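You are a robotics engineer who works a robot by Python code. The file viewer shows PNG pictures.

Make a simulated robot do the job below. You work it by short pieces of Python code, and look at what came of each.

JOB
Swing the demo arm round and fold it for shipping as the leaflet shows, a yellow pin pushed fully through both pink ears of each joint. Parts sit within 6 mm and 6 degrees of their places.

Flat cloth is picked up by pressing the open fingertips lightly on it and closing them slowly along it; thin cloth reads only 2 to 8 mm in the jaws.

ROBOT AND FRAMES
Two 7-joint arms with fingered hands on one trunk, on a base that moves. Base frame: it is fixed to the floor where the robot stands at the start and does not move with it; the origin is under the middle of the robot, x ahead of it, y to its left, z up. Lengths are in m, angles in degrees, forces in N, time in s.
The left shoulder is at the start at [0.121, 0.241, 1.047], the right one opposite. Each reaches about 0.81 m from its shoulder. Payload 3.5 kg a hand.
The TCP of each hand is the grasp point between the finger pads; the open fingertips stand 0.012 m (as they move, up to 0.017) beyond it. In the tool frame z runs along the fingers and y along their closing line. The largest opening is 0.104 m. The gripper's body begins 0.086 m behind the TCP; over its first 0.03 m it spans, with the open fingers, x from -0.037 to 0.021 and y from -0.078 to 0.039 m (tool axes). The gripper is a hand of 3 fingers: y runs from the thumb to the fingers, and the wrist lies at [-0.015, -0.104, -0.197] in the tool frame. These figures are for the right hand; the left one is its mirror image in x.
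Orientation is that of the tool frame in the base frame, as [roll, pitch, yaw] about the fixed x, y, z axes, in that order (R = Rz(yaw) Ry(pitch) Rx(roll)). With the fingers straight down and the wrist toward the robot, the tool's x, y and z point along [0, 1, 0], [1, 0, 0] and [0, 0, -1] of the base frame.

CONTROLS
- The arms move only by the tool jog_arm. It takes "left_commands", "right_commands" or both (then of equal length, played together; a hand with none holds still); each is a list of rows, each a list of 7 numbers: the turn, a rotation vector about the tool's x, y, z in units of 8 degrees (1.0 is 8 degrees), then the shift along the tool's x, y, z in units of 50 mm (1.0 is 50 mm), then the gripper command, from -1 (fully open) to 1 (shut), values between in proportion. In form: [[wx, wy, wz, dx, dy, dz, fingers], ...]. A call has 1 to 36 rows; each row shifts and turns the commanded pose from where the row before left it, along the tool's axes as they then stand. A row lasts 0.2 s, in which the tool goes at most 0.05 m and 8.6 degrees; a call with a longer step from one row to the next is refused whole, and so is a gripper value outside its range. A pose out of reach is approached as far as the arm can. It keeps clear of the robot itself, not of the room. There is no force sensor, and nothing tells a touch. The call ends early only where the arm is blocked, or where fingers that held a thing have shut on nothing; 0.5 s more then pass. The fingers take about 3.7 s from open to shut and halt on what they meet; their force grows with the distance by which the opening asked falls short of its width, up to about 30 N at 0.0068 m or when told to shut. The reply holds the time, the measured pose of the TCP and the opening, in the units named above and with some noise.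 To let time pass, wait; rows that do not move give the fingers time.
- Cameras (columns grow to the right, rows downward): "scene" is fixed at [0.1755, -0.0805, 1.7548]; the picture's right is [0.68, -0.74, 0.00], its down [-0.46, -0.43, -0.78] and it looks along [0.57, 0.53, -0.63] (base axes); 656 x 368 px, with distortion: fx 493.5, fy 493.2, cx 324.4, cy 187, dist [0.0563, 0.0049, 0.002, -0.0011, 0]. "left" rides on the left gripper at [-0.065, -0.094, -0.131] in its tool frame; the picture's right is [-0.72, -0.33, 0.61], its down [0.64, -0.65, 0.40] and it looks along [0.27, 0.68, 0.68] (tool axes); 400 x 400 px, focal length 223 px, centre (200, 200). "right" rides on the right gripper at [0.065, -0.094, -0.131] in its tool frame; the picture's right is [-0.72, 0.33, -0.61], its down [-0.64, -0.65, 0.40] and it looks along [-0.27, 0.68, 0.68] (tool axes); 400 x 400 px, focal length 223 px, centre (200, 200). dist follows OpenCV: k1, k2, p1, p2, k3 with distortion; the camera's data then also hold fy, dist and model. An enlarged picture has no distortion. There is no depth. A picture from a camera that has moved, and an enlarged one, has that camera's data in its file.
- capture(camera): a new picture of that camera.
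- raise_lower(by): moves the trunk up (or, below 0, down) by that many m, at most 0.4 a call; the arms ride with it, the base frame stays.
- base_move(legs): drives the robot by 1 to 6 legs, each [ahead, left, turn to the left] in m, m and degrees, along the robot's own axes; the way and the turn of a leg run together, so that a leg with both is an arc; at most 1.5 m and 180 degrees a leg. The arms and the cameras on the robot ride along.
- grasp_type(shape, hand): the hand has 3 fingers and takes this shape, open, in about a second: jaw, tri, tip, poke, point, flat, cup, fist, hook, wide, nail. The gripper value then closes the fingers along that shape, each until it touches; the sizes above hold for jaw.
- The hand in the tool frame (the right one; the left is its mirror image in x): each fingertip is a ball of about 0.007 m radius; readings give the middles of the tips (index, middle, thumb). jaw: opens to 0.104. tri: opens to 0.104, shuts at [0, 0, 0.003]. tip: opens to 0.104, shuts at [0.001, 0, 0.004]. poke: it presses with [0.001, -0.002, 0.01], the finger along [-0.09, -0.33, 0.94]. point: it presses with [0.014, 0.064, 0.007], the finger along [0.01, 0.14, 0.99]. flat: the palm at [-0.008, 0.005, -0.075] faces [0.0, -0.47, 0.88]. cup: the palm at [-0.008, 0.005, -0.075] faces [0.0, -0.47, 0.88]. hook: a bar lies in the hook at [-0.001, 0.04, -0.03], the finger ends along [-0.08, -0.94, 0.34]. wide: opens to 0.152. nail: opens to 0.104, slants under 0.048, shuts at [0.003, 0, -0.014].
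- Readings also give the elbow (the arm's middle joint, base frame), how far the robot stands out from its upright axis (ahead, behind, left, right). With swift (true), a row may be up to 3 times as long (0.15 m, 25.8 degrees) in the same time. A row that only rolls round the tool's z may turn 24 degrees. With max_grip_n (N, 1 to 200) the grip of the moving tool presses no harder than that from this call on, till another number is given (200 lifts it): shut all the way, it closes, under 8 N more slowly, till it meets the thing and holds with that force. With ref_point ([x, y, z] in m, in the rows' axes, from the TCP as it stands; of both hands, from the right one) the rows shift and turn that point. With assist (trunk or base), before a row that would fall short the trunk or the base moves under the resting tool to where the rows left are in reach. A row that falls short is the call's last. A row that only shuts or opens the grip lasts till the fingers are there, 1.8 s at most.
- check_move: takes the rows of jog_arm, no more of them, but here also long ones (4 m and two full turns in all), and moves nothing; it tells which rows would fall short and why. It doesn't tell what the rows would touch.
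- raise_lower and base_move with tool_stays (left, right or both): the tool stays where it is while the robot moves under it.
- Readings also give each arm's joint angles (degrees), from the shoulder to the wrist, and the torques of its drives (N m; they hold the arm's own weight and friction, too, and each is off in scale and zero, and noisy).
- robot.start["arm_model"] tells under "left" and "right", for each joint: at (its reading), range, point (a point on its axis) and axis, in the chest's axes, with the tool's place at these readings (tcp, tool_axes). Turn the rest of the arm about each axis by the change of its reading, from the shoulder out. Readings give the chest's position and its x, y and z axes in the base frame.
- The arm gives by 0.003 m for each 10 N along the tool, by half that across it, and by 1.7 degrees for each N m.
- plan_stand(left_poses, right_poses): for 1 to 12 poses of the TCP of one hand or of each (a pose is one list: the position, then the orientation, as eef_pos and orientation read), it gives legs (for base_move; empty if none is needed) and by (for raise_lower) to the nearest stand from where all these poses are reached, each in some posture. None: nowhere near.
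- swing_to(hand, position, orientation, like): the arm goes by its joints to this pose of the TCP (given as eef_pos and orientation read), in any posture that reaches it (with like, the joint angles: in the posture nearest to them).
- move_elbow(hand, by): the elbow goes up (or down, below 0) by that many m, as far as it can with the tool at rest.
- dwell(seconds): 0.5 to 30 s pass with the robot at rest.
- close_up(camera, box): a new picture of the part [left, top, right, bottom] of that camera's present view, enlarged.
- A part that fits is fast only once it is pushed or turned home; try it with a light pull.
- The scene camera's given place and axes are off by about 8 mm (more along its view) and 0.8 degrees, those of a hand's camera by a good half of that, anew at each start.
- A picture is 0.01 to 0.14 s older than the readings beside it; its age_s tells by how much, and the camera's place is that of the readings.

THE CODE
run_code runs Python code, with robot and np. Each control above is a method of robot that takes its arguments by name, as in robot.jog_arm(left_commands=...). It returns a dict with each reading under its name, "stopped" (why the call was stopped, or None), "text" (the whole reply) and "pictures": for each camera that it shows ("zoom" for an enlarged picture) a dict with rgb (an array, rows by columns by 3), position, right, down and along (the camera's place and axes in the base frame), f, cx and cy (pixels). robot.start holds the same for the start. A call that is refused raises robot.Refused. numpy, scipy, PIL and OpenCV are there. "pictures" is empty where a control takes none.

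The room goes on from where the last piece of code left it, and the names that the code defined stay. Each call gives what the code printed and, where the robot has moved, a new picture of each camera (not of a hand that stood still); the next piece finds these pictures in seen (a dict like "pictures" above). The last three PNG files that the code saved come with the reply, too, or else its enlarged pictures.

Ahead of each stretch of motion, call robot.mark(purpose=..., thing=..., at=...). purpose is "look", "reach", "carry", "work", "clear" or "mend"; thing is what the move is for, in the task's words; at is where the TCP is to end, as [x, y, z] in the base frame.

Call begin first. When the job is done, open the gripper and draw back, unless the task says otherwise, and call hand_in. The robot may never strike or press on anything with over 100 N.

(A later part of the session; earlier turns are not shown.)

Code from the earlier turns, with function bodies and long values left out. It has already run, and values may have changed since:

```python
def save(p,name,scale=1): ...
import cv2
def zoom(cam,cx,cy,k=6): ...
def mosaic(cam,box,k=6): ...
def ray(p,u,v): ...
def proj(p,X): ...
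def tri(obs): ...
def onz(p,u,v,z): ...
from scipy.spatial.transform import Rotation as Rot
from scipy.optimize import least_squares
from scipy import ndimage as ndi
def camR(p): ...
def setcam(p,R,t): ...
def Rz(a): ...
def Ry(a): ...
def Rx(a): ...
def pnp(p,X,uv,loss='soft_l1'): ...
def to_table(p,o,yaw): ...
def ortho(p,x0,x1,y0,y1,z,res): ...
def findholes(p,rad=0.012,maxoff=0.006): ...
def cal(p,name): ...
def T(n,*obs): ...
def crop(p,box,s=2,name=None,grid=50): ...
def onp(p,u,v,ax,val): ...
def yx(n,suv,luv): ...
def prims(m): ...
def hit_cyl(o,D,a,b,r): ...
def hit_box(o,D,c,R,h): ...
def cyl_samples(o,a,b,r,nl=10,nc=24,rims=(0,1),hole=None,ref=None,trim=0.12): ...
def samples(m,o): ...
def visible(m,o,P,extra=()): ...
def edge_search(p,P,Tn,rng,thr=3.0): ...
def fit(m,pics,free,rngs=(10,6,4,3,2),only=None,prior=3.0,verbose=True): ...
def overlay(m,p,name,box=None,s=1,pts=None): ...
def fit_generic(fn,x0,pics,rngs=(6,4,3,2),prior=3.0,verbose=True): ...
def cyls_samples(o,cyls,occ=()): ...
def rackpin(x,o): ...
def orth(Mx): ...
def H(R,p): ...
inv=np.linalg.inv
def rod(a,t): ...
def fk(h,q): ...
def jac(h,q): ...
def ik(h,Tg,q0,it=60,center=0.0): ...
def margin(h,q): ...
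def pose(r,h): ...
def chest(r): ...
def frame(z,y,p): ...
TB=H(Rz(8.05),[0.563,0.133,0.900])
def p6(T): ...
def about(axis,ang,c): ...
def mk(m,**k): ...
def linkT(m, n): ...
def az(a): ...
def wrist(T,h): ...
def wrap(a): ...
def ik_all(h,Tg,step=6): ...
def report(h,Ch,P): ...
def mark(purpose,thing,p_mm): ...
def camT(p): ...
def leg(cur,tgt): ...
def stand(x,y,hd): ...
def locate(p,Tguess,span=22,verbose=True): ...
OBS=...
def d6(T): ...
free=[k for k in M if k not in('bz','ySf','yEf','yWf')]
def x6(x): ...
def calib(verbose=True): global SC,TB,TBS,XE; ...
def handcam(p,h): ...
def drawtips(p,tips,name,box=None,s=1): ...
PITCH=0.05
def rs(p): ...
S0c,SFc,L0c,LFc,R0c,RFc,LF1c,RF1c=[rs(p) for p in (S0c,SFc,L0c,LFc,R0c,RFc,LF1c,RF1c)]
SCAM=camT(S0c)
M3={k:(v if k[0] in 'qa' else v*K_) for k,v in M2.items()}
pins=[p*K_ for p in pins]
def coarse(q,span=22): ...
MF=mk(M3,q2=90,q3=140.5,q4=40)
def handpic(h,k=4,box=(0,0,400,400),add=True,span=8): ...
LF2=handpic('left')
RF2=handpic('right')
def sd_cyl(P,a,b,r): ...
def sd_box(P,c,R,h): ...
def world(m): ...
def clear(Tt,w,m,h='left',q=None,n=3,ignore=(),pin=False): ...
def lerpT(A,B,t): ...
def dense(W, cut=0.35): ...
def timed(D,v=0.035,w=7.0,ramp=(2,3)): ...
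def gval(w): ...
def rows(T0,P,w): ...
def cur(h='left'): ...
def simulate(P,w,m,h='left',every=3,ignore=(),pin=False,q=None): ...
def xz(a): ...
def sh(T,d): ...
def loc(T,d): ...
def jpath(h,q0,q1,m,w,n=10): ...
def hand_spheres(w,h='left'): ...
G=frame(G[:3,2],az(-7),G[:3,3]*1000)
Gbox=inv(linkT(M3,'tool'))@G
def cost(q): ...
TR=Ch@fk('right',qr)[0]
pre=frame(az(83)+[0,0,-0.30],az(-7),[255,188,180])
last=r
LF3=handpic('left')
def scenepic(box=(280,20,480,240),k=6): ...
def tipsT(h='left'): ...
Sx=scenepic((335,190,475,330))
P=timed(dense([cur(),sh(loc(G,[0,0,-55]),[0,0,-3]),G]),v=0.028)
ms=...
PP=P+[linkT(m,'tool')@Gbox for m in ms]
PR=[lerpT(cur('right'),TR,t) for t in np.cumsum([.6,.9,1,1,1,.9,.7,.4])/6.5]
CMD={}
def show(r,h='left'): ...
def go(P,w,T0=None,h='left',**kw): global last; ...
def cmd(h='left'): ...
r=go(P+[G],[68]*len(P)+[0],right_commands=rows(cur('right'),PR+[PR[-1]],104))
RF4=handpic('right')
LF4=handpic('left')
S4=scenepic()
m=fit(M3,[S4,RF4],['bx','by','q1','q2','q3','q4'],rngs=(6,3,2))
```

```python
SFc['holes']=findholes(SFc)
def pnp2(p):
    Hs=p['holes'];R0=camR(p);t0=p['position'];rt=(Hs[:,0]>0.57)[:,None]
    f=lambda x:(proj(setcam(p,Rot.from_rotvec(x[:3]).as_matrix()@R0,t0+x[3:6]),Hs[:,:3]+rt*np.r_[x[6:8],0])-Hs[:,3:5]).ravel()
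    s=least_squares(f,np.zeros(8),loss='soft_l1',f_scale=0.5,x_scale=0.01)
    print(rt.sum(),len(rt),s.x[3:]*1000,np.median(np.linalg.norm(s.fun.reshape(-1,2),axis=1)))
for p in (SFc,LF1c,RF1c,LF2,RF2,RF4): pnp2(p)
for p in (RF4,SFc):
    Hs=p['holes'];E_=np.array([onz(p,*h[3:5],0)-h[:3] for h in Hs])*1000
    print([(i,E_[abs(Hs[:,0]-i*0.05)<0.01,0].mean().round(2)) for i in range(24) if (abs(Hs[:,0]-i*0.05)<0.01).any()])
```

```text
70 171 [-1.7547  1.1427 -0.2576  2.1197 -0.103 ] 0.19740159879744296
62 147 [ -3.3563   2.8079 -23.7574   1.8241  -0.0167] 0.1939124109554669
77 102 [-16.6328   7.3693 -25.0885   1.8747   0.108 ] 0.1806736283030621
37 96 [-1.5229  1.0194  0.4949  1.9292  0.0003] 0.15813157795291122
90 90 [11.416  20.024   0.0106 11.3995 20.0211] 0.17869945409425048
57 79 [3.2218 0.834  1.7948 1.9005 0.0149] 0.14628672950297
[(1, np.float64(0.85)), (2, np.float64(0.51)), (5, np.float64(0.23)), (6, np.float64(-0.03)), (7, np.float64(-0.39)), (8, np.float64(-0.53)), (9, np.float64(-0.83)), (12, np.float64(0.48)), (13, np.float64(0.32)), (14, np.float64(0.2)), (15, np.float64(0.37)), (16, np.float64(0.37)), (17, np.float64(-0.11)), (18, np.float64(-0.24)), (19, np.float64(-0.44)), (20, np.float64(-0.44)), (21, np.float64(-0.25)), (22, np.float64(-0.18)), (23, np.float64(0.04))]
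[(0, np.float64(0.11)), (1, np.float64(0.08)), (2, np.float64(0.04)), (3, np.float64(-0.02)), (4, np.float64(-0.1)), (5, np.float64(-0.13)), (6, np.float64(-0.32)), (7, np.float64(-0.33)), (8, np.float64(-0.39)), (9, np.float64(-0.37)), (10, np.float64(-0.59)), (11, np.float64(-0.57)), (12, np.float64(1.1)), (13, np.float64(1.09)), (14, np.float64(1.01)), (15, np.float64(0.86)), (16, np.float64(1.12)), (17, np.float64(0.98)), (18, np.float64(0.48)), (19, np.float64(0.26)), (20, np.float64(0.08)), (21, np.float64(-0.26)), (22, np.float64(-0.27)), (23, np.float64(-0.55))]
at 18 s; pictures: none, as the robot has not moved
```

```python
def findholes(p,rad=0.011,maxoff=0.005,graz=3.2):
    out=[];Hh,W=p['rgb'].shape[:2]
    for i in range(0,24):
        for j in range(0,16):
            c=np.array([i*PITCH+(0.00195 if i>=12 else 0),j*PITCH,0])
            if (c-p['position'])@p['along']<0.05: continue
            if np.linalg.norm(c-p['position'])/p['position'][2]>graz: continue
            cs=proj(p,c+np.array([[1,1,0],[1,-1,0],[-1,1,0],[-1,-1,0]])*rad)
            if cs.min()<3 or cs[:,0].max()>W-4 or cs[:,1].max()>Hh-4: continue
            im,X,Y=ortho(p,c[0]-rad,c[0]+rad,c[1]-rad,c[1]+rad,0,0.00025)
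            g=im.astype(float).mean(2)
            bd=np.concatenate([g[0],g[-1],g[:,0],g[:,-1]]);bg=np.median(bd)
            if bd.std()>0.06*bg or bg<35: continue
            m=np.abs(g-bg)>0.14*bg
            m=ndi.binary_fill_holes(ndi.binary_closing(m,iterations=3))
            lab,n=ndi.label(m)
            if n==0: continue
            k=np.argmax(np.bincount(lab.ravel())[1:])+1;m=lab==k
            pts=np.stack(np.nonzero(m)[::-1],1).astype(np.int32)
            hull=np.zeros(m.shape,np.uint8);cv2.fillConvexPoly(hull,cv2.convexHull(pts),1);m=hull>0
            r=np.sqrt(m.sum()/np.pi)*0.00025
            if not 0.0031<r<0.0047: continue
            q=np.array([X[m].mean(),Y[m].mean(),0])
            if np.linalg.norm(q-c)>maxoff: continue
            out.append((*c,*proj(p,q),r))
    return np.array(out)
ALL=[LFc,RFc,LF1c,RF1c,LF2,RF2,LF3,RF4]
ALL=[locate(p,camT(p),span=0) for p in ALL]
LFc,RFc,LF1c,RF1c,LF2,RF2,LF3,RF4=ALL
for o,p in zip(OBS,ALL): o['cam']=camT(p)
SFc=locate(SFc,camT(SFc),span=0);SCAM=camT(SFc)
def like(p,q): return setcam(p,camR(q),q['position'])
S0c,S4,L0c,R0c=like(S0c,SFc),like(S4,SFc),like(L0c,LFc),like(R0c,RFc)
calib()
def addmask(p,hands,grow=0.004):
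    Hh,W=p['rgb'].shape[:2];mk_=np.ones((Hh,W),np.uint8);th=np.linspace(0,6.283,24)[:,None]
    for h,Tt,w,q in hands:
        N,P,R=hand_spheres(w,h);P=P@Tt[:3,:3].T+Tt[:3,3]
        if q is not None:
            Ch=inv(TB)@chest(last);pts=fk(h,q)[1]@Ch[:3,:3].T+Ch[:3,3];t=np.linspace(0,1,10)[:,None]
            P=np.vstack([P,pts[3]*(1-t)+pts[5]*t,pts[3]*(1-t)+pts[1]*t]);R=np.r_[R,[0.042]*20];N=N+['arm']*20
        for n,c,r in zip(N,P,R):
            v=c-p['position'];d=np.linalg.norm(v);r=r+grow
            if d<r*1.2: continue
            v/=d;a=np.cross(v,[0.3,.5,.1]);a/=np.linalg.norm(a);b=np.cross(v,a);Q=c+r*d/np.sqrt(d*d-r*r)*(np.cos(th)*a+np.sin(th)*b)
            if ((Q-p['position'])@p['along']).min()<0.004: continue
            cv2.fillConvexPoly(mk_,proj(p,Q).clip(-20000,20000).astype(np.int32),0)
    p['mask']=mk_;return p
for o,p in zip(OBS,ALL): addmask(p,[(o['h'],camT(p)@inv(XE[o['h']]),104,None)])
PICS0=[S0c,L0c,R0c,LF1c,RF1c,LF2,RF2,LF3,RF4]
M4=fit(M3,PICS0,free,rngs=(4,2.5,2))
for k in range(4):
    pins[k]=fit_generic(rackpin,[*pins[k][:2],55.5,86.6,8.85,4.0],[SFc,LF1c,LF2,L0c,R0c][:[5,4,4,3][k]],rngs=(4,3,2))
overlay(M4,LF3,'a.png',box=(500,1000,1150,1550),s=2);
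```

```text
locate None 81 0.11 [-0.3347  0.295   0.3573]
locate None 79 0.2 [-0.2098 -0.0134  0.4484]
locate None 152 0.19 [ 0.0547 -0.0511  0.5972]
locate None 111 0.17 [ 0.3751 -0.1417  0.6883]
locate None 106 0.17 [0.2032 0.0155 0.5971]
locate None 96 0.18 [ 0.5335 -0.0226  0.6874]
locate None 20 0.25 [0.1466 0.0546 0.1505]
locate None 86 0.14 [ 0.7072 -0.0629  0.5612]
locate None 169 0.2 [-0.4264 -0.152   0.885 ]
[ 10.89  -5.24 -19.87  -0.01  -0.     0.03  -3.71   1.24  -0.27   0.44  -0.2    0.14   0.11  -3.01  -2.41   0.52  -0.16  -0.47   1.47  -0.06   0.05  -0.02
   0.02  -0.03   0.04   0.05  -0.03  -0.02]
[1.01 0.81 0.85 0.04 0.03 0.11 0.75 0.93 0.97 0.08 0.08 0.1  0.88 0.95 1.1  0.07 0.07 0.11 1.47 0.77 0.84 0.07 0.68 0.72 0.07 0.7  0.77 0.07]
[[-0.23 -0.14 -0.83  0.04  0.01 -0.02]
 [ 0.22  0.16  0.65  0.09 -0.04  0.07]
 [ 0.45  0.02  0.52  0.17  0.13  0.05]
 [-0.43 -0.02 -0.67 -0.   -0.01 -0.04]
 [-0.14 -0.17  0.09 -0.03 -0.07 -0.05]
 [ 0.52 -0.39  0.5  -0.04 -0.05  0.06]
 [-0.13  0.33  0.11 -0.13 -0.07  0.02]
 [-0.29  0.17 -0.55 -0.01  0.09 -0.13]]
[574.58 129.32 880.13  -0.01  -0.     8.06]
{'bx': 595.96, 'by': 274.77, 'zs': 125.01, 'L1': 199.84, 'L2': 169.94, 'q1': 0.02, 'q2': 140.24, 'q3': 45.1, 'q4': 85.03, 'rS': 32.01, 'rE': 27.92, 'rW': 24.03, 'rU': 19.07, 'rF': 16.05, 'yA': 30.03, 'yB': 31.0, 'yb': 74.97, 'yU': 52.89, 'yF': 10.04, 'ys': 11.95, 'eS': 46.95, 'eE': 46.86, 'eW': 47.12, 'eB': 59.95, 're': 11.49, 'rh': 4.16, 'aS0': 180.1, 'aS1': 90.24, 'aE0': -79.99, 'aE1': 139.94, 'aW0': -64.9, 'aW1': -105.15, 'aB0': 180.04, 'aB1': -0.13, 'zB0': 60.0, 'zB1': 91.25, 'rb': 34.98, 'bw': 22.78, 'bd': 17.74, 'b0': 40.64, 'b1': 83.87, 'rn': 16.26, 'yT': 53.35} n 3725 med 0.25
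[198.05 286.9   55.62  86.69   8.93   4.15] n 298 med 0.34
[188.44 330.86  55.05  86.82   8.88   4.47] n 265 med 0.28
[178.87 374.82  54.76  86.81   8.89   4.66] n 262 med 0.25
[169.25 418.66  53.97  86.86   8.88   4.99] n 193 med 0.25
at 18 s; pictures: a.png
```

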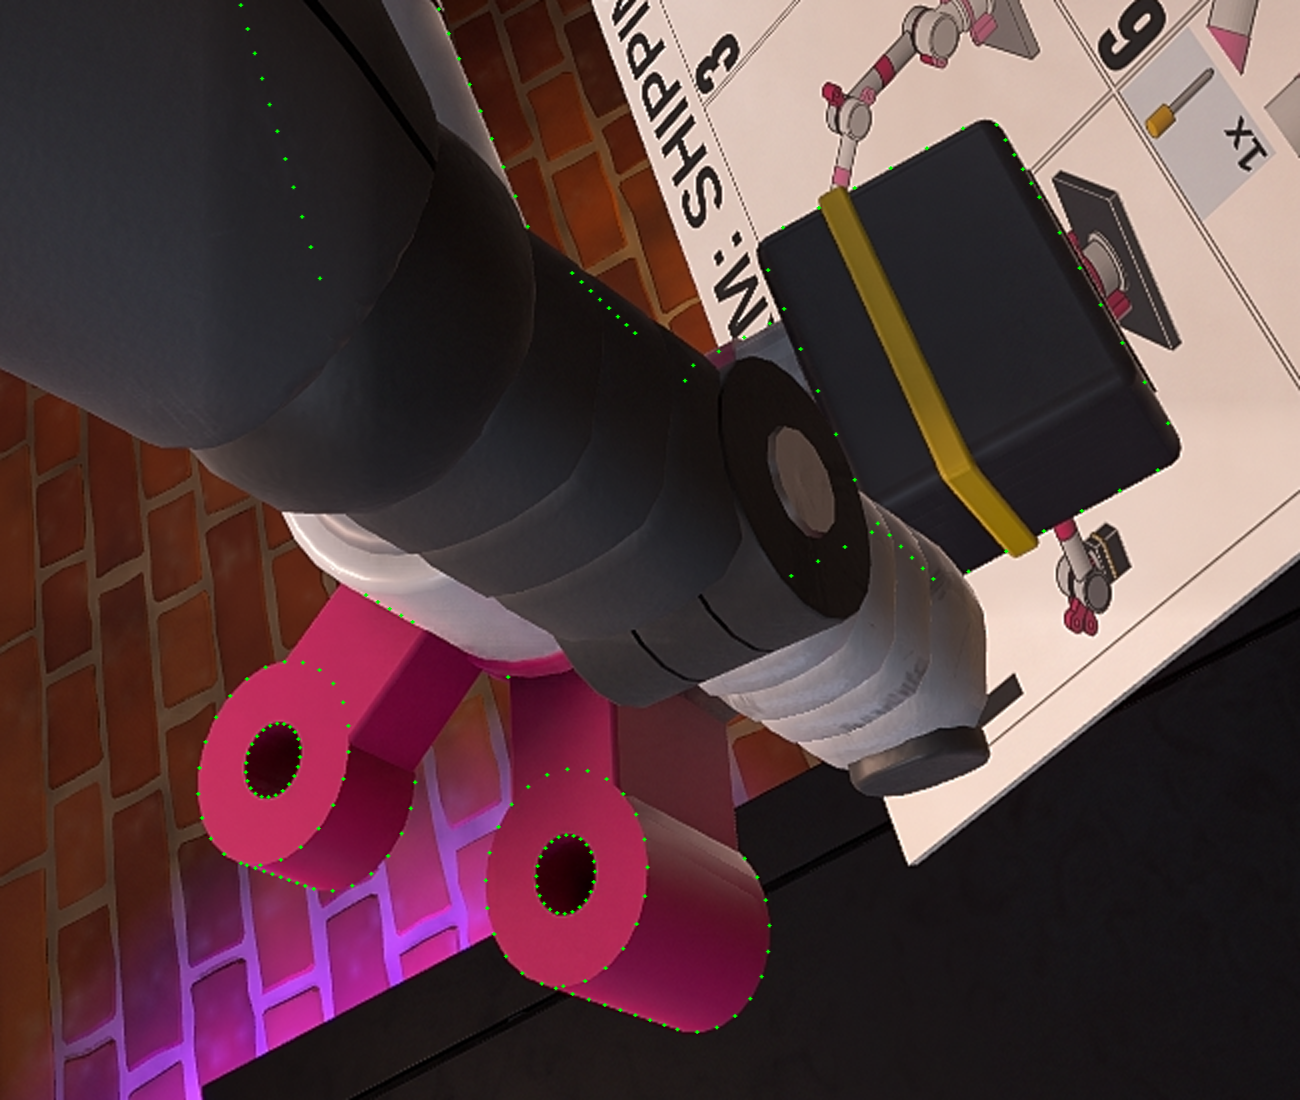

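```python
MN=mk(M4,zs=125,L1=200,L2=170,rS=32,rE=28,rW=24,rU=19,rF=16,yA=30,yB=31,yb=75,yU=53,yF=10,ys=12,eS=47,eE=47,eW=47,eB=60,re=11.5,rh=4.18,aS0=180,aS1=90,aE0=-80,aE1=140,aW0=-65,aW1=-105,aB0=180,aB1=0,zB0=60,zB1=91,rb=35,yT=53,rn=16)
MN=fit(MN,PICS0,['bx','by','bz','q1','q2','q3','q4'],rngs=(2.5,2))
MF=mk(MN,q1=0,q2=90,q3=140,q4=40)
QS=['q1','q2','q3','q4']
def handstate(h): return (h,cur(h),last[h+'_gripper_width']*1000+3,np.array(last[h+'_joint angles']))
def bbox(Tc,f,cx,cy,W,Hh,P,pad=12):
    p=setcam(dict(f=f,cx=cx,cy=cy),Tc[:3,:3],Tc[:3,3]);P=P[(P-p['position'])@p['along']>0.03];uv=proj(p,P)
    return [int(max(0,uv[:,0].min()-pad)),int(max(0,uv[:,1].min()-pad)),int(min(W,uv[:,0].max()+pad)),int(min(Hh,uv[:,1].max()+pad))]
RCAM=camT(RF4)
def look(m):
    global RCAM
    P=samples(m,SCAM[:3,3])[0]
    S=addmask(scenepic(bbox(SCAM,493.5,324.4,187,656,368,P,18)),[handstate('left')])
    p=mosaic('right',[0,0,260,330],k=6);R=locate(p,RCAM,span=0,verbose=False);RCAM=camT(R)
    addmask(R,[handstate('left'),('right',RCAM@inv(XE['right']),104,None)])
    return S,R
S,R=look(MN);m=fit(MN,[S,R],QS,rngs=(5,3,2))
Gbox=inv(linkT(m,'tool'))@cur();print(d6(Gbox));CMD['left']=pose(last,'left')
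def arc(ma,mb,Gr,link='tool',n=40):
    return [linkT({k:ma[k]*(1-t)+mb[k]*t for k in ma},link)@Gr for t in np.linspace(0,1,n)]
mc=mk(m,q2=122)
mark('work','demo arm',(linkT(mk(m,q2=90),'tool')@Gbox)[:3,3]*1000)
P=timed(arc(m,mc,Gbox),v=0.022,w=5,ramp=(3,2));print(len(P))
r=go(P,0,cmd())
S,R=look(mc);m1=fit(mc,[S,R],QS,rngs=(25,14,8,4,2),prior=10)
print(d6(inv(linkT(m1,'tool')@Gbox)@cur()))
overlay(m1,S,'a.png',s=1.5);overlay(m1,R,'b.png',s=1);
```

```text
{'bx': 596.04, 'by': 274.74, 'bz': -0.06, 'q1': 0.01, 'q2': 140.25, 'q3': 45.06, 'q4': 84.96} n 3687 med 0.26
{'q1': 0.04, 'q2': 140.23, 'q3': 45.16, 'q4': 84.85} n 938 med 0.25
[ 65.    53.31   2.49   7.15 117.18 131.95]
8
t 19.8 stopped None {"left joints allow a turn about the tool's z of": [130.0, -190.0]} w 0.0326 tips [[-0.005, 0.024, 0.004], [0.0109, 0.0217, 0.0032], [-0.0061, -0.0314, 0.0029]]
 q [-4.5, 51.5, 23.0, 118.5, 50.8, -43.2, -92.0] tau [7.17, 9.89, 3.73, 6.1, 0.71, 1.63, -0.48] elbow [ 0.022 -0.041  0.231] chest z 1.2934
 tcp [300.8 330.3 268.5] off cmd (table) [-5.8  2.5 -1.2] [-0.08 -0.95  0.36]
{'q1': -0.51, 'q2': 121.81, 'q3': 46.47, 'q4': 76.96} n 415 med 0.31
[-0.31  1.39 -0.16  0.06  0.51 -7.76]
at 20 s; pictures: scene, left, a.png, b.png
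```

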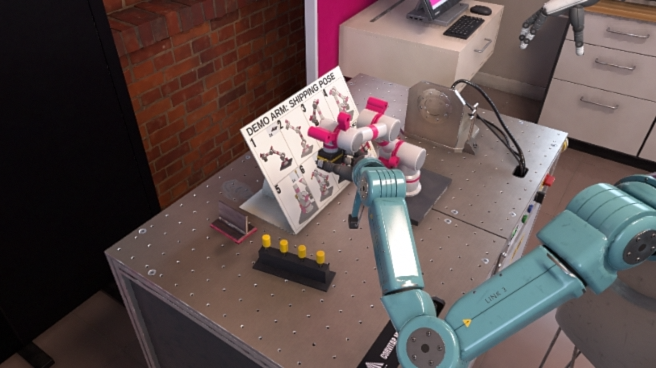

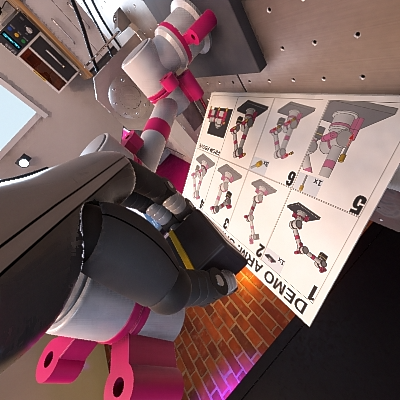

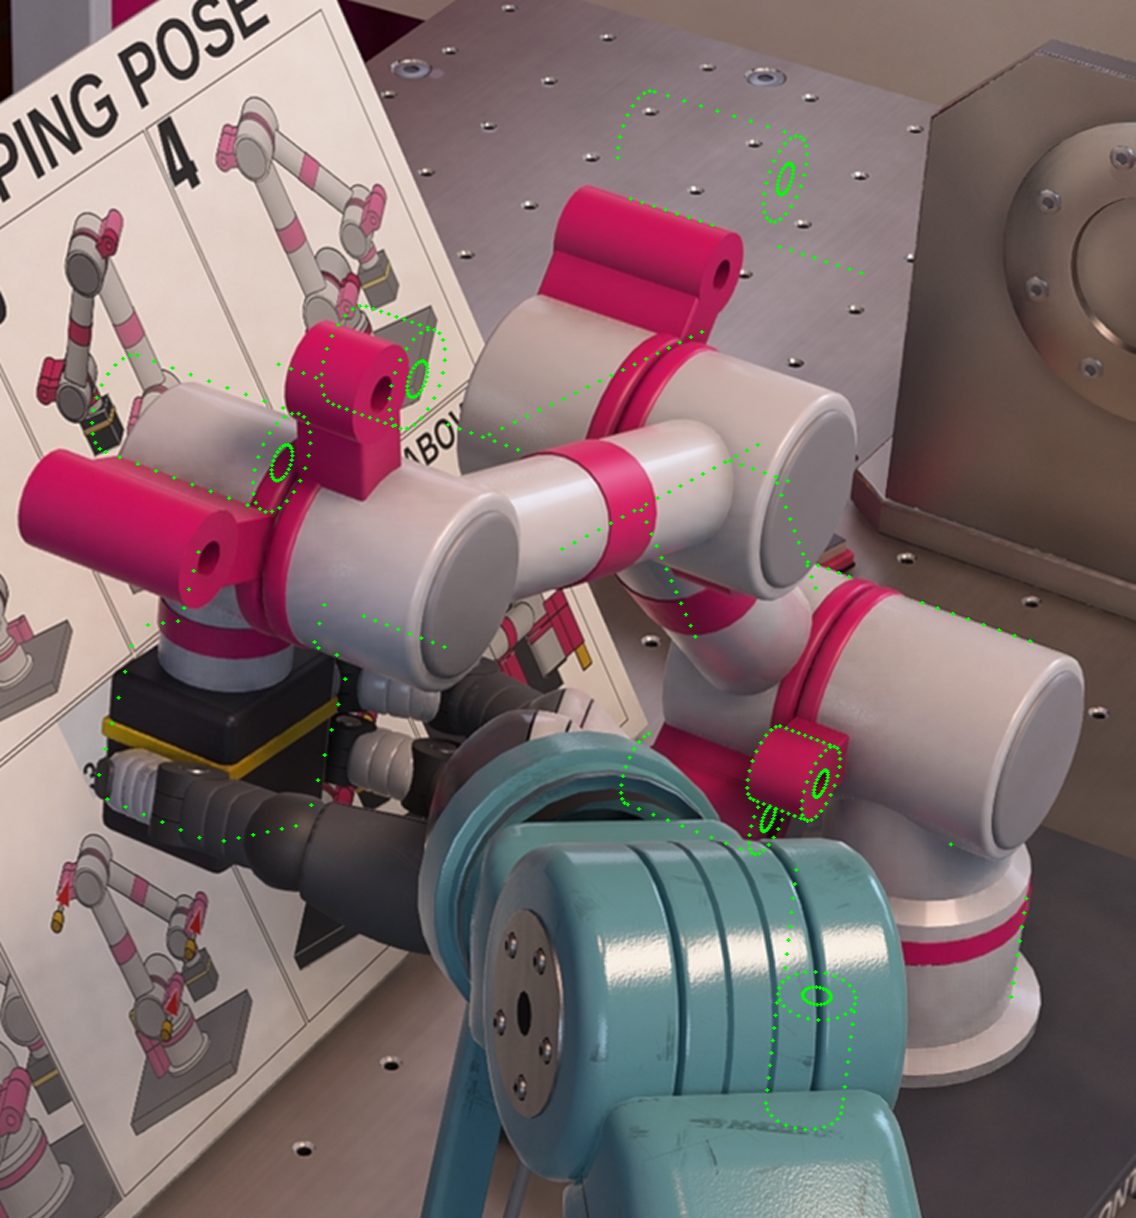

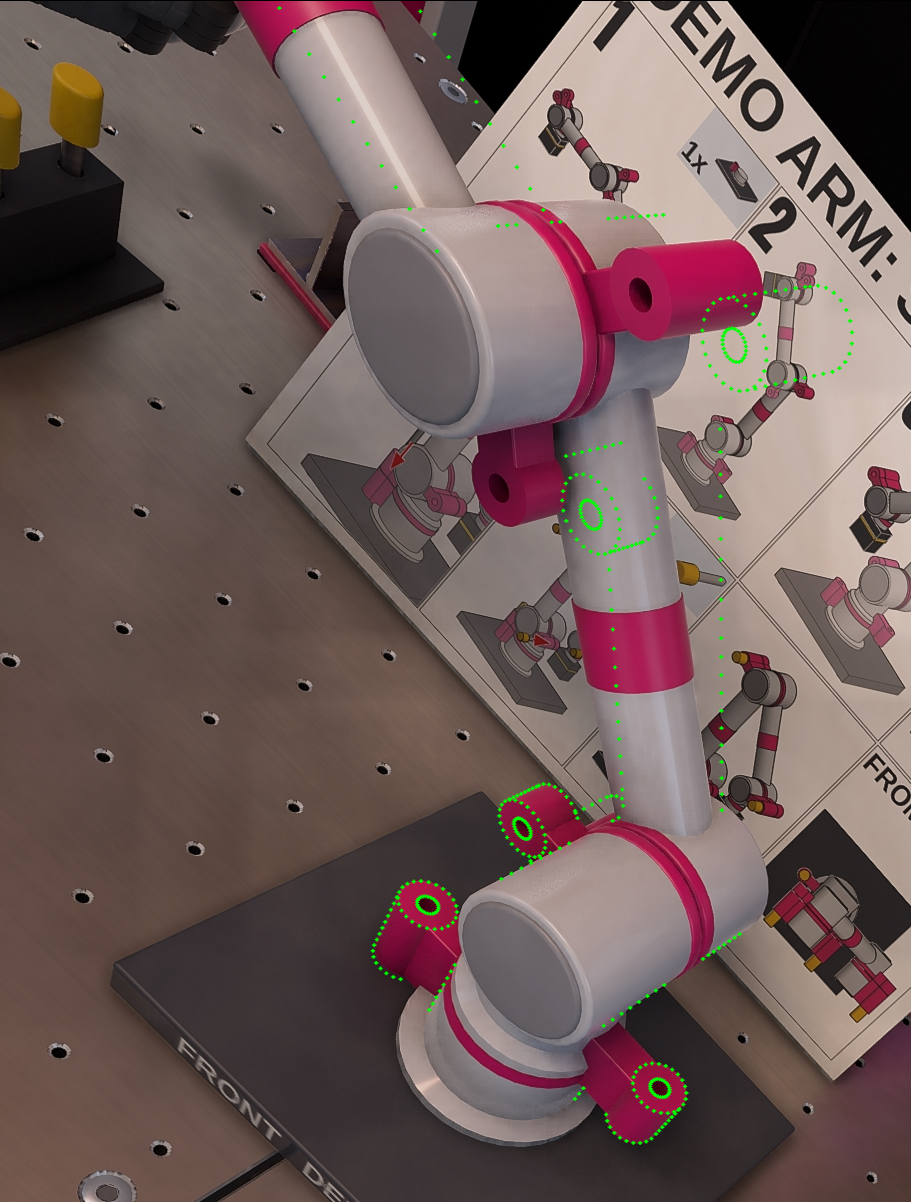

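```python
qa=overlay(m1,S,'a.png',s=1.5);qb=overlay(m1,R,'b.png',s=1)
def fitpts(m,obs,free=QS):
    f=lambda x:np.concatenate([proj(p,prims(mk(m,**dict(zip(free,x))))[0][n][k])-uv for p,n,k,uv in obs])
    s=least_squares(f,[m[k] for k in free]);print(s.x,s.fun.round(1));return mk(m,**dict(zip(free,s.x)))
m2=fitpts(m1,[(qa,'eE0',0,(721,271)),(qa,'eW0',0,(381,393)),(qa,'eW1',0,(209,555)),(qb,'eE0',0,(641,295)),(qb,'eE1',0,(499,488))])
m1=fit(m2,[S,R],QS,rngs=(6,4,2),prior=10)
print(d6(inv(linkT(m1,'tool')@Gbox)@cur()))
print(clear(cur(),36,m1,n=4))
Lp=mosaic('left',[0,100,300,400],k=4);Tg=cur()@XE['left'];Lp=setcam(Lp,Tg[:3,:3],Tg[:3,3])
overlay(m1,S,'a.png',s=1.5);overlay(m1,Lp,'b.png',box=(0,0,1200,1200));
# hand load from the drive torques
print(last['text'])
```

```text
[ -0.6373 130.9462  30.0288 101.9412] [ 0.6  1.6 -0.2 -0.2  0.2  0.   0.5  0.2  0.8  0. ]
{'q1': -0.61, 'q2': 131.08, 'q3': 29.84, 'q4': 102.63} n 762 med 0.25
[ 2.16  0.93 -0.95  1.99 -1.55 10.33]
[(-8.6, 'box', 'thumbtip'), (9.4, 'tN', 'thumbtip'), (11.7, 'hW0', 'palm'), (14.7, 'tF', 'middle1')]
time_s: 19.8
left_eef_pos: [0.8261, 0.4986, 1.1486]
left_orientation: [-113.6, -70.9, 26.1]
left_gripper_width: 0.0326
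left_shape: jaw
left_fingertips: [[-0.005, 0.024, 0.004], [0.0109, 0.0217, 0.0032], [-0.0061, -0.0314, 0.0029]]
left_joint angles: [-4.5, 51.5, 23.0, 118.5, 50.8, -43.2, -92.0]
left_joint torques: [7.17, 9.89, 3.73, 6.1, 0.71, 1.63, -0.48]
left_elbow: [0.6021, 0.0914, 1.1115]
right_eef_pos: [1.3188, 0.2739, 1.306]
right_orientation: [-178.4, -0.1, -163.7]
right_gripper_width: 0.1036
right_shape: jaw
right_fingertips: [[0.0057, 0.0581, 0.0027], [-0.011, 0.0591, 0.0039], [-0.0001, -0.0596, 0.0019]]
right_joint angles: [104.7, 18.5, -63.3, 70.3, 84.9, -86.6, 7.9]
right_joint torques: [13.97, -0.76, 5.87, 1.03, 0.02, 0.54, 0.01]
right_elbow: [1.4398, -0.0424, 1.3579]
left joints allow a turn about the tool's z of: [130.0, -190.0]
trunk travel left (down, up): [-0.387, 0.367]
robot x, y, heading: [1.0058, -0.1839, 61.1]
stands out: [0.62, 0.24, 0.554, 0.388]
chest position: [1.015, -0.1623, 1.2934]
chest axes: [[0.4809, 0.8741, -0.068], [-0.8762, 0.4819, -0.0012], [0.0317, 0.0602, 0.9977]]
at 20 s; pictures: a.png, b.png
```

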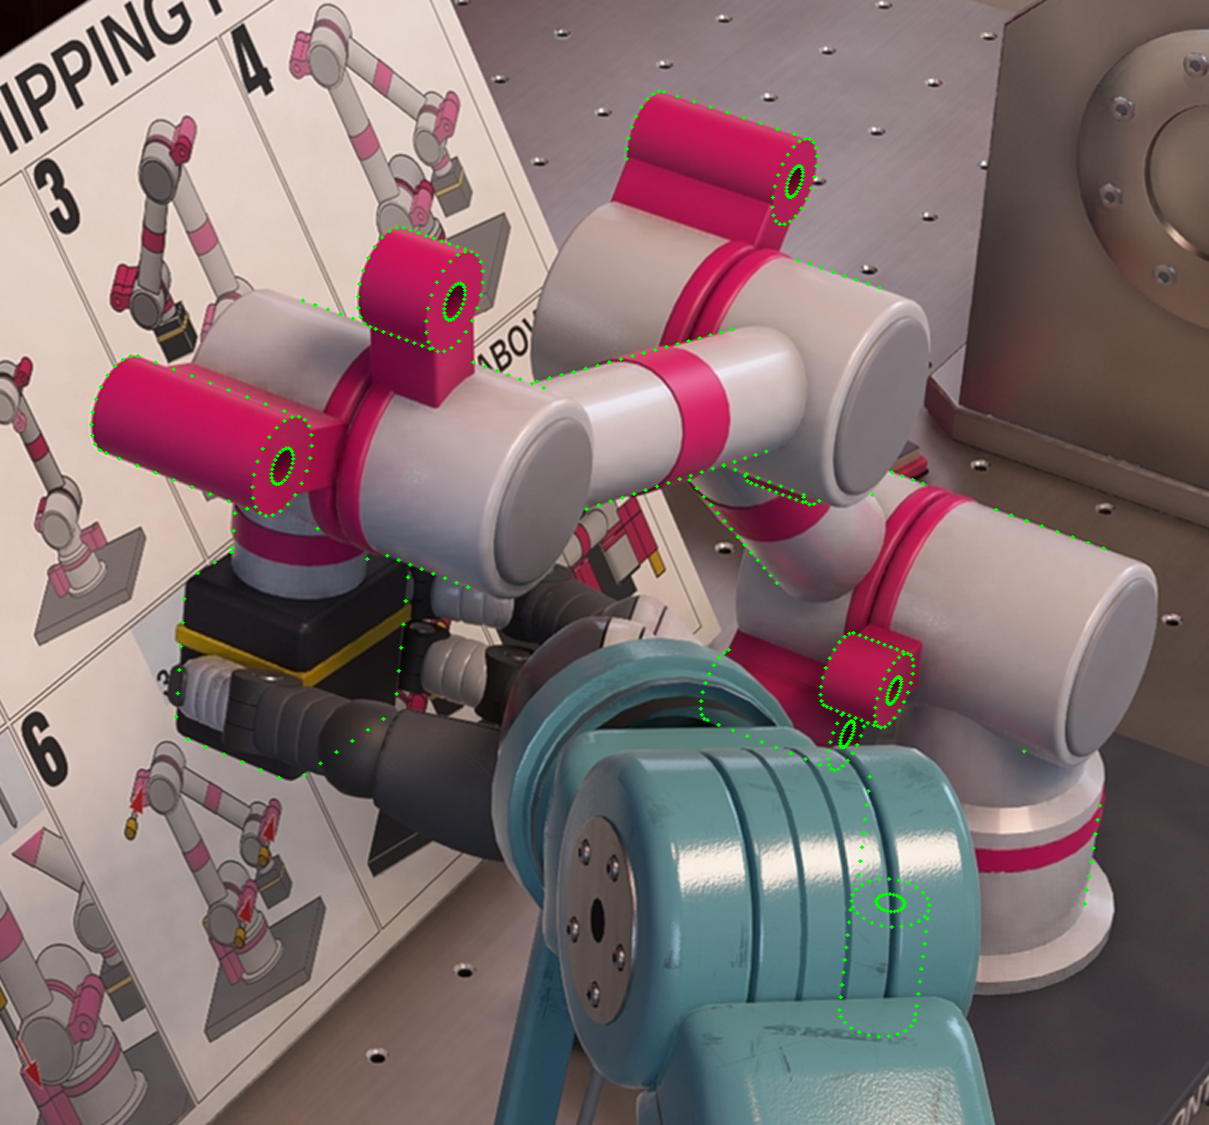

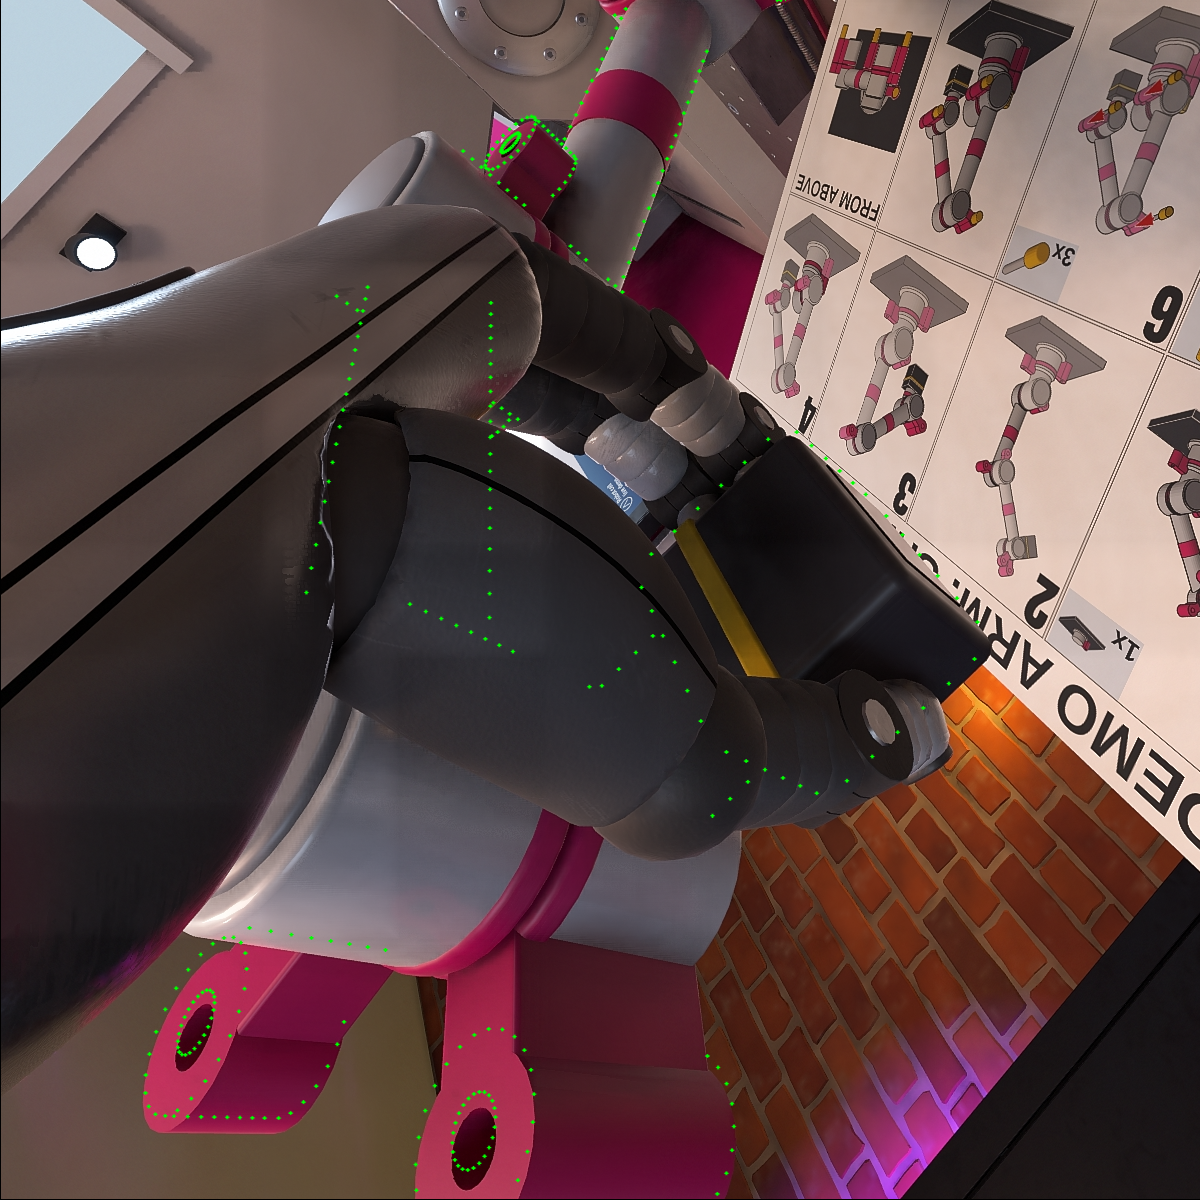

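```python
def pitchR(a): return Ry(a)
FREE=[('left',16.4,[-59.3,79.4,144.3,119.3,110.8,-115.2,25.4],[0.69,2.46,2.8,-1.65,-0.23,0.53,0.03]),
('left',3.93,[-45.6,88.5,109.5,114.9,99.9,-110.5,25.3],[3.56,7.13,3.9,-1.63,-0.16,0.43,0.08]),
('left',3.93,[-45.6,88.7,109.4,114.6,100.0,-110.7,25.3],[3.2,6.7,3.62,-1.5,-0.22,0.46,0.04]),
('left',3.93,[-38.5,26.9,38.6,134.6,70.6,-29.7,-105.6],[-0.85,5.11,4.0,3.59,0.33,0.78,0.0]),
('right',16.4,[144.1,2.7,-64.4,77.7,85.0,-115.2,74.1],[9.66,2.18,4.82,-1.37,-0.53,0.21,0.01]),
('right',3.93,[123.2,-3.7,-56.8,62.0,65.6,-115.2,58.0],[11.55,1.9,4.63,0.2,-0.42,0.33,0.0]),
('right',3.93,[104.7,18.5,-63.3,70.3,84.9,-86.6,7.9],[13.97,-0.76,5.87,1.03,0.02,0.54,0.01])]
def gbasis(h,pitch,q):
    up=Ry(pitch).T@[0,0,1.];T_,pts,axs=fk(h,np.array(q,float));cols=[]
    hd=T_[:3,:3]@[0,.6,.8]
    for vec,n in((pts[3]-pts[1],3),(pts[5]-pts[3],5),(hd*0.1,7),(T_[:3,0]*0.1*(1 if h=='left' else -1),7),(T_[:3,:3]@[0,.08,-.06],7)):
        c=np.cross(axs,vec)@up*9.81;c[n:]=0;cols.append(c)
    return np.array(cols).T
WT=np.array([.3,.3,.2,.2,.06,.06,.04])
def gfit():
    global GP
    A=np.vstack([gbasis(*f[:3])/WT[:,None] for f in FREE]);b=np.concatenate([np.array(f[3])/WT for f in FREE])
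    GP=np.linalg.lstsq(A,b,rcond=None)[0];return ((b-A@GP).reshape(-1,7)*WT).round(2)
print(gfit(),GP)
def wrench(r=None,h='left',tq=0.5):
    r=r or last;q=np.array(r[h+'_joint angles']);tau=np.array(r[h+'_joint torques'])-gbasis(h,3.93,q)@GP
    J=jac(h,q)[1];A=np.vstack([J.T/WT[:,None],np.diag([1/50]*3+[1/tq]*3)]);x=np.linalg.lstsq(A,np.r_[tau/WT,np.zeros(6)],rcond=None)[0]
    Rc=(inv(TB)@chest(last))[:3,:3];return np.r_[Rc@x[:3],Rc@x[3:]]
def jt(m,Wn):
    p=cur()[:3,3];out=[(np.cross(p-linkT(m,'turret')[:3,3],Wn[:3])+Wn[3:])[2]]
    for n in('upper','fore','tool'):
        L=linkT(m,n);out.append(-(np.cross(p-L[:3,3],Wn[:3])+Wn[3:])@L[:3,1])
    return np.array(out)
Wn=wrench();print('hand on box',Wn.round(2),'joint torques (+ = angle grows)',jt(m1,Wn).round(2))
print(wrench({'left_joint angles':[-14.3,39.3,23.3,104.8,92.7,-19.6,-136.0],'left_joint torques':[3.34,8.71,4.63,4.38,0.19,0.64,0.05]}).round(2))
```

```text
[[ 0.05 -0.11  0.32  0.13  0.07  0.05 -0.06]
 [ 0.45  0.34  0.59 -0.22  0.21 -0.05 -0.01]
 [ 0.06 -0.09  0.3  -0.1   0.14 -0.02 -0.05]
 [ 0.14  0.2   0.45 -0.28  0.47  0.15 -0.05]
 [-0.19 -0.66  0.68  0.74  0.23 -0.04 -0.08]
 [-0.11 -0.73  0.7   0.73  0.29 -0.02 -0.09]
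 [-0.44 -0.87  0.75  0.81  0.37  0.07 -0.08]] [ 4.066   1.7455  0.7745 -0.1539  0.0221]
hand on box [ 6.39  0.24  3.83 -0.34  0.28 -1.13] joint torques (+ = angle grows) [-1.55 -2.33 -0.86  0.11]
[-1.76 -1.85  0.19  0.36 -0.45 -0.36]
at 20 s; pictures: none, as the robot has not moved
```

```python
E=linkT(m1,'fore')[:3,3]*1000;print(E)
Ge=frame([0,1,0],xz(30),[E[0],E[1]-3,E[2]])
Trel=cur()@H(Rz(-5),[0,0,0])
W1=loc(Trel,[0,0,-100]);W1=sh(W1,[22,0,-6]);W2=loc(Ge,[0,0,-48])
P=timed(dense([Trel,W1,W2,Ge],cut=[(0.45,0.35),(0.35,0.6)]),v=0.032,w=7);print(len(P))
ws=np.linspace(66,78,len(P))
q=simulate(P,ws,m1,every=1)
Gel=inv(linkT(m1,'fore'))@Ge
P2=timed(arc(m1,mk(m1,q2=90),Gel,'fore'),w=6);simulate(P2,56,[mk(m1,q2=90)]*len(P2),q=q,ignore=('hE1',))
print(robot.check_move(left_commands=rows(cmd(),[Trel]+P+P2,70))['text'])
```

```text
[464.61   276.1349 275.6876]
13
0 [302. 321. 269.] [ -6  48  25 120  50 -42 -90] e0.0 el [ 0.03 -0.06  0.22] [(3.2, 'box', 'thumb2'), (11.0, 'tF', 'middle1')]
1 [305. 302. 271.] [ -8  46  26 125  48 -44 -88] e0.0 el [ 0.02 -0.07  0.21] [(4.0, 'box', 'thumbtip'), (13.4, 'tF', 'middle2')]
2 [309. 273. 273.] [-11  43  28 132  45 -47 -86] e0.0 el [ 0.03 -0.08  0.2 ] [(17.8, 'tF', 'middletip'), (25.4, 'hW0', 'thumb2')]
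3 [322. 247. 274.] [-12  38  27 137  40 -48 -83] e0.0 el [ 0.04 -0.1   0.18] [(26.0, 'hW0', 'thumbtip'), (26.9, 'tF', 'middletip')]
4 [344. 233. 275.] [ -9  31  23 140  33 -47 -80] e0.0 el [ 0.06 -0.12  0.16] [(32.3, 'hW0', 'thumbtip'), (32.3, 'tF', 'middletip')]
5 [366. 229. 276.] [ -6  25  18 139  27 -43 -79] e0.0 el [ 0.1  -0.13  0.14] [(32.5, 'tF', 'middletip'), (34.4, 'hE1', 'middletip')]
6 [388. 228. 276.] [ -4  18  14 137  22 -39 -78] e0.0 el [ 0.13 -0.14  0.13] [(25.1, 'hE1', 'middletip'), (32.6, 'tF', 'middletip')]
7 [410. 227. 276.] [ -2  11  11 135  17 -33 -78] e0.0 el [ 0.16 -0.15  0.12] [(23.6, 'hE1', 'middletip'), (33.8, 'tF', 'indextip')]
8 [432. 228. 276.] [  0   5   8 131  14 -27 -78] e0.0 el [ 0.2  -0.17  0.11] [(22.8, 'hE1', 'middletip'), (34.4, 'tF', 'indextip')]
9 [453. 234. 276.] [  2  -1   6 126  11 -20 -78] e0.0 el [ 0.23 -0.17  0.11] [(17.4, 'hE1', 'indextip'), (38.3, 'tF', 'thumbtip')]
10 [464. 251. 276.] [  6  -2   6 121  11 -15 -77] e0.0 el [ 0.24 -0.16  0.11] [(10.7, 'hE1', 'indextip'), (24.2, 'tF', 'thumbtip')]
11 [465. 266. 276.] [  8   0   7 118  12 -15 -77] e0.0 el [ 0.24 -0.15  0.11] [(7.4, 'hE1', 'index2'), (15.9, 'tF', 'thumbtip')]
12 [465. 273. 276.] [  9   1   7 117  13 -15 -76] e0.0 el [ 0.24 -0.14  0.11] [(6.2, 'hE1', 'index2'), (13.5, 'tF', 'thumbtip')]
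0 [469. 273. 280.] [ 10   1   7 117  11 -17 -77] e0.0 el [ 0.25 -0.14  0.11] [(68.2, 'eE1', 'indextip'), (68.2, 'tF', 'middle2')]
3 [513. 273. 307.] [ 19  -1   2 118   2 -35 -81] e0.0 el [ 0.28 -0.11  0.13] [(19.1, 'tF', 'middle2'), (28.9, 'hE0', 'indextip')]
6 [567. 272. 323.] [ 30  -2  -6 113  -8 -50 -86] e0.0 el [ 0.32 -0.07  0.15] [(-9.6, 'tF', 'middletip'), (4.0, 'weE1', 'indextip')]
9 [596. 272. 325.] [ 35  -2 -11 107 -12 -56 -87] e0.0 el [ 0.33 -0.05  0.17] [(5.6, 'tF', 'thumbtip'), (21.4, 'hE0', 'indextip')]
every row is in reach
left fingertips at the last pose, as now bent (base frame): [[1.146, 0.487, 1.196], [1.147, 0.486, 1.212], [1.093, 0.478, 1.206]]
at 20 s; pictures: scene
```

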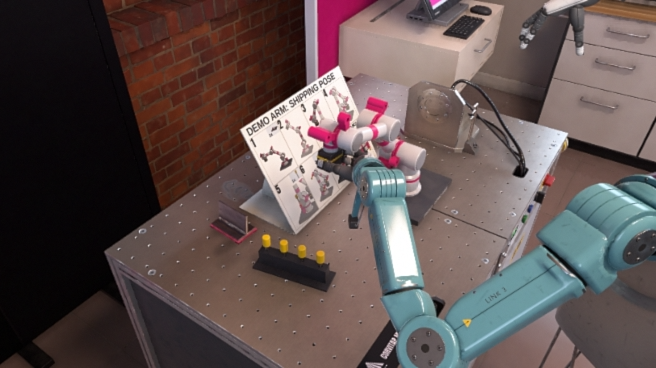

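```python
Ge=frame([0,1,-0.04],xz(27),[E[0],E[1]-4,E[2]]);W2=loc(Ge,[0,0,-48])
P=timed(dense([Trel,W1,W2,Ge],cut=[(0.45,0.35),(0.35,0.6)]),v=0.032,w=7)
mark('mend','demo arm',Ge[:3,3]*1000)
r=go([Trel,Trel]+P,[70,70]+list(np.linspace(72,78,len(P))),cmd())
S,R=look(m1);m2=fit(m1,[S,R],QS,rngs=(14,8,4,2),prior=10)
print(linkT(m2,'fore')[:3,3]*1000,clear(cur(),78,m2))
FREE.append(('left',3.93,last['left_joint angles'],last['left_joint torques']))
overlay(m2,S,'a.png',s=1.2);overlay(m2,R,'b.png',s=1);
```

```text
t 23.0 stopped None {"left joints allow a turn about the tool's z of": [210.0, -20.0]} w 0.0792 tips [[-0.0051, 0.0455, 0.0036], [0.0107, 0.0461, 0.0046], [0.0002, -0.0469, 0.0031]]
 q [9.0, 3.4, 6.3, 119.5, 7.8, -21.0, -69.9] tau [7.48, 1.57, 0.6, 4.88, 0.11, 0.78, 0.05] elbow [ 0.234 -0.135  0.119] chest z 1.2939
 tcp [462.1 271.7 275.8] off cmd (table) [-2.5 -0.5  0.1] [-0.1  -0.42 -0.32]
{'q1': -0.52, 'q2': 130.93, 'q3': 29.59, 'q4': 102.62} n 957 med 0.25
[465.0215 275.9377 276.0471] [(3.9, 'hE1', 'index2'), (14.2, 'tF', 'thumbtip'), (23.0, 'eE0', 'middletip')]
at 23 s; pictures: scene, left, a.png, b.png
```

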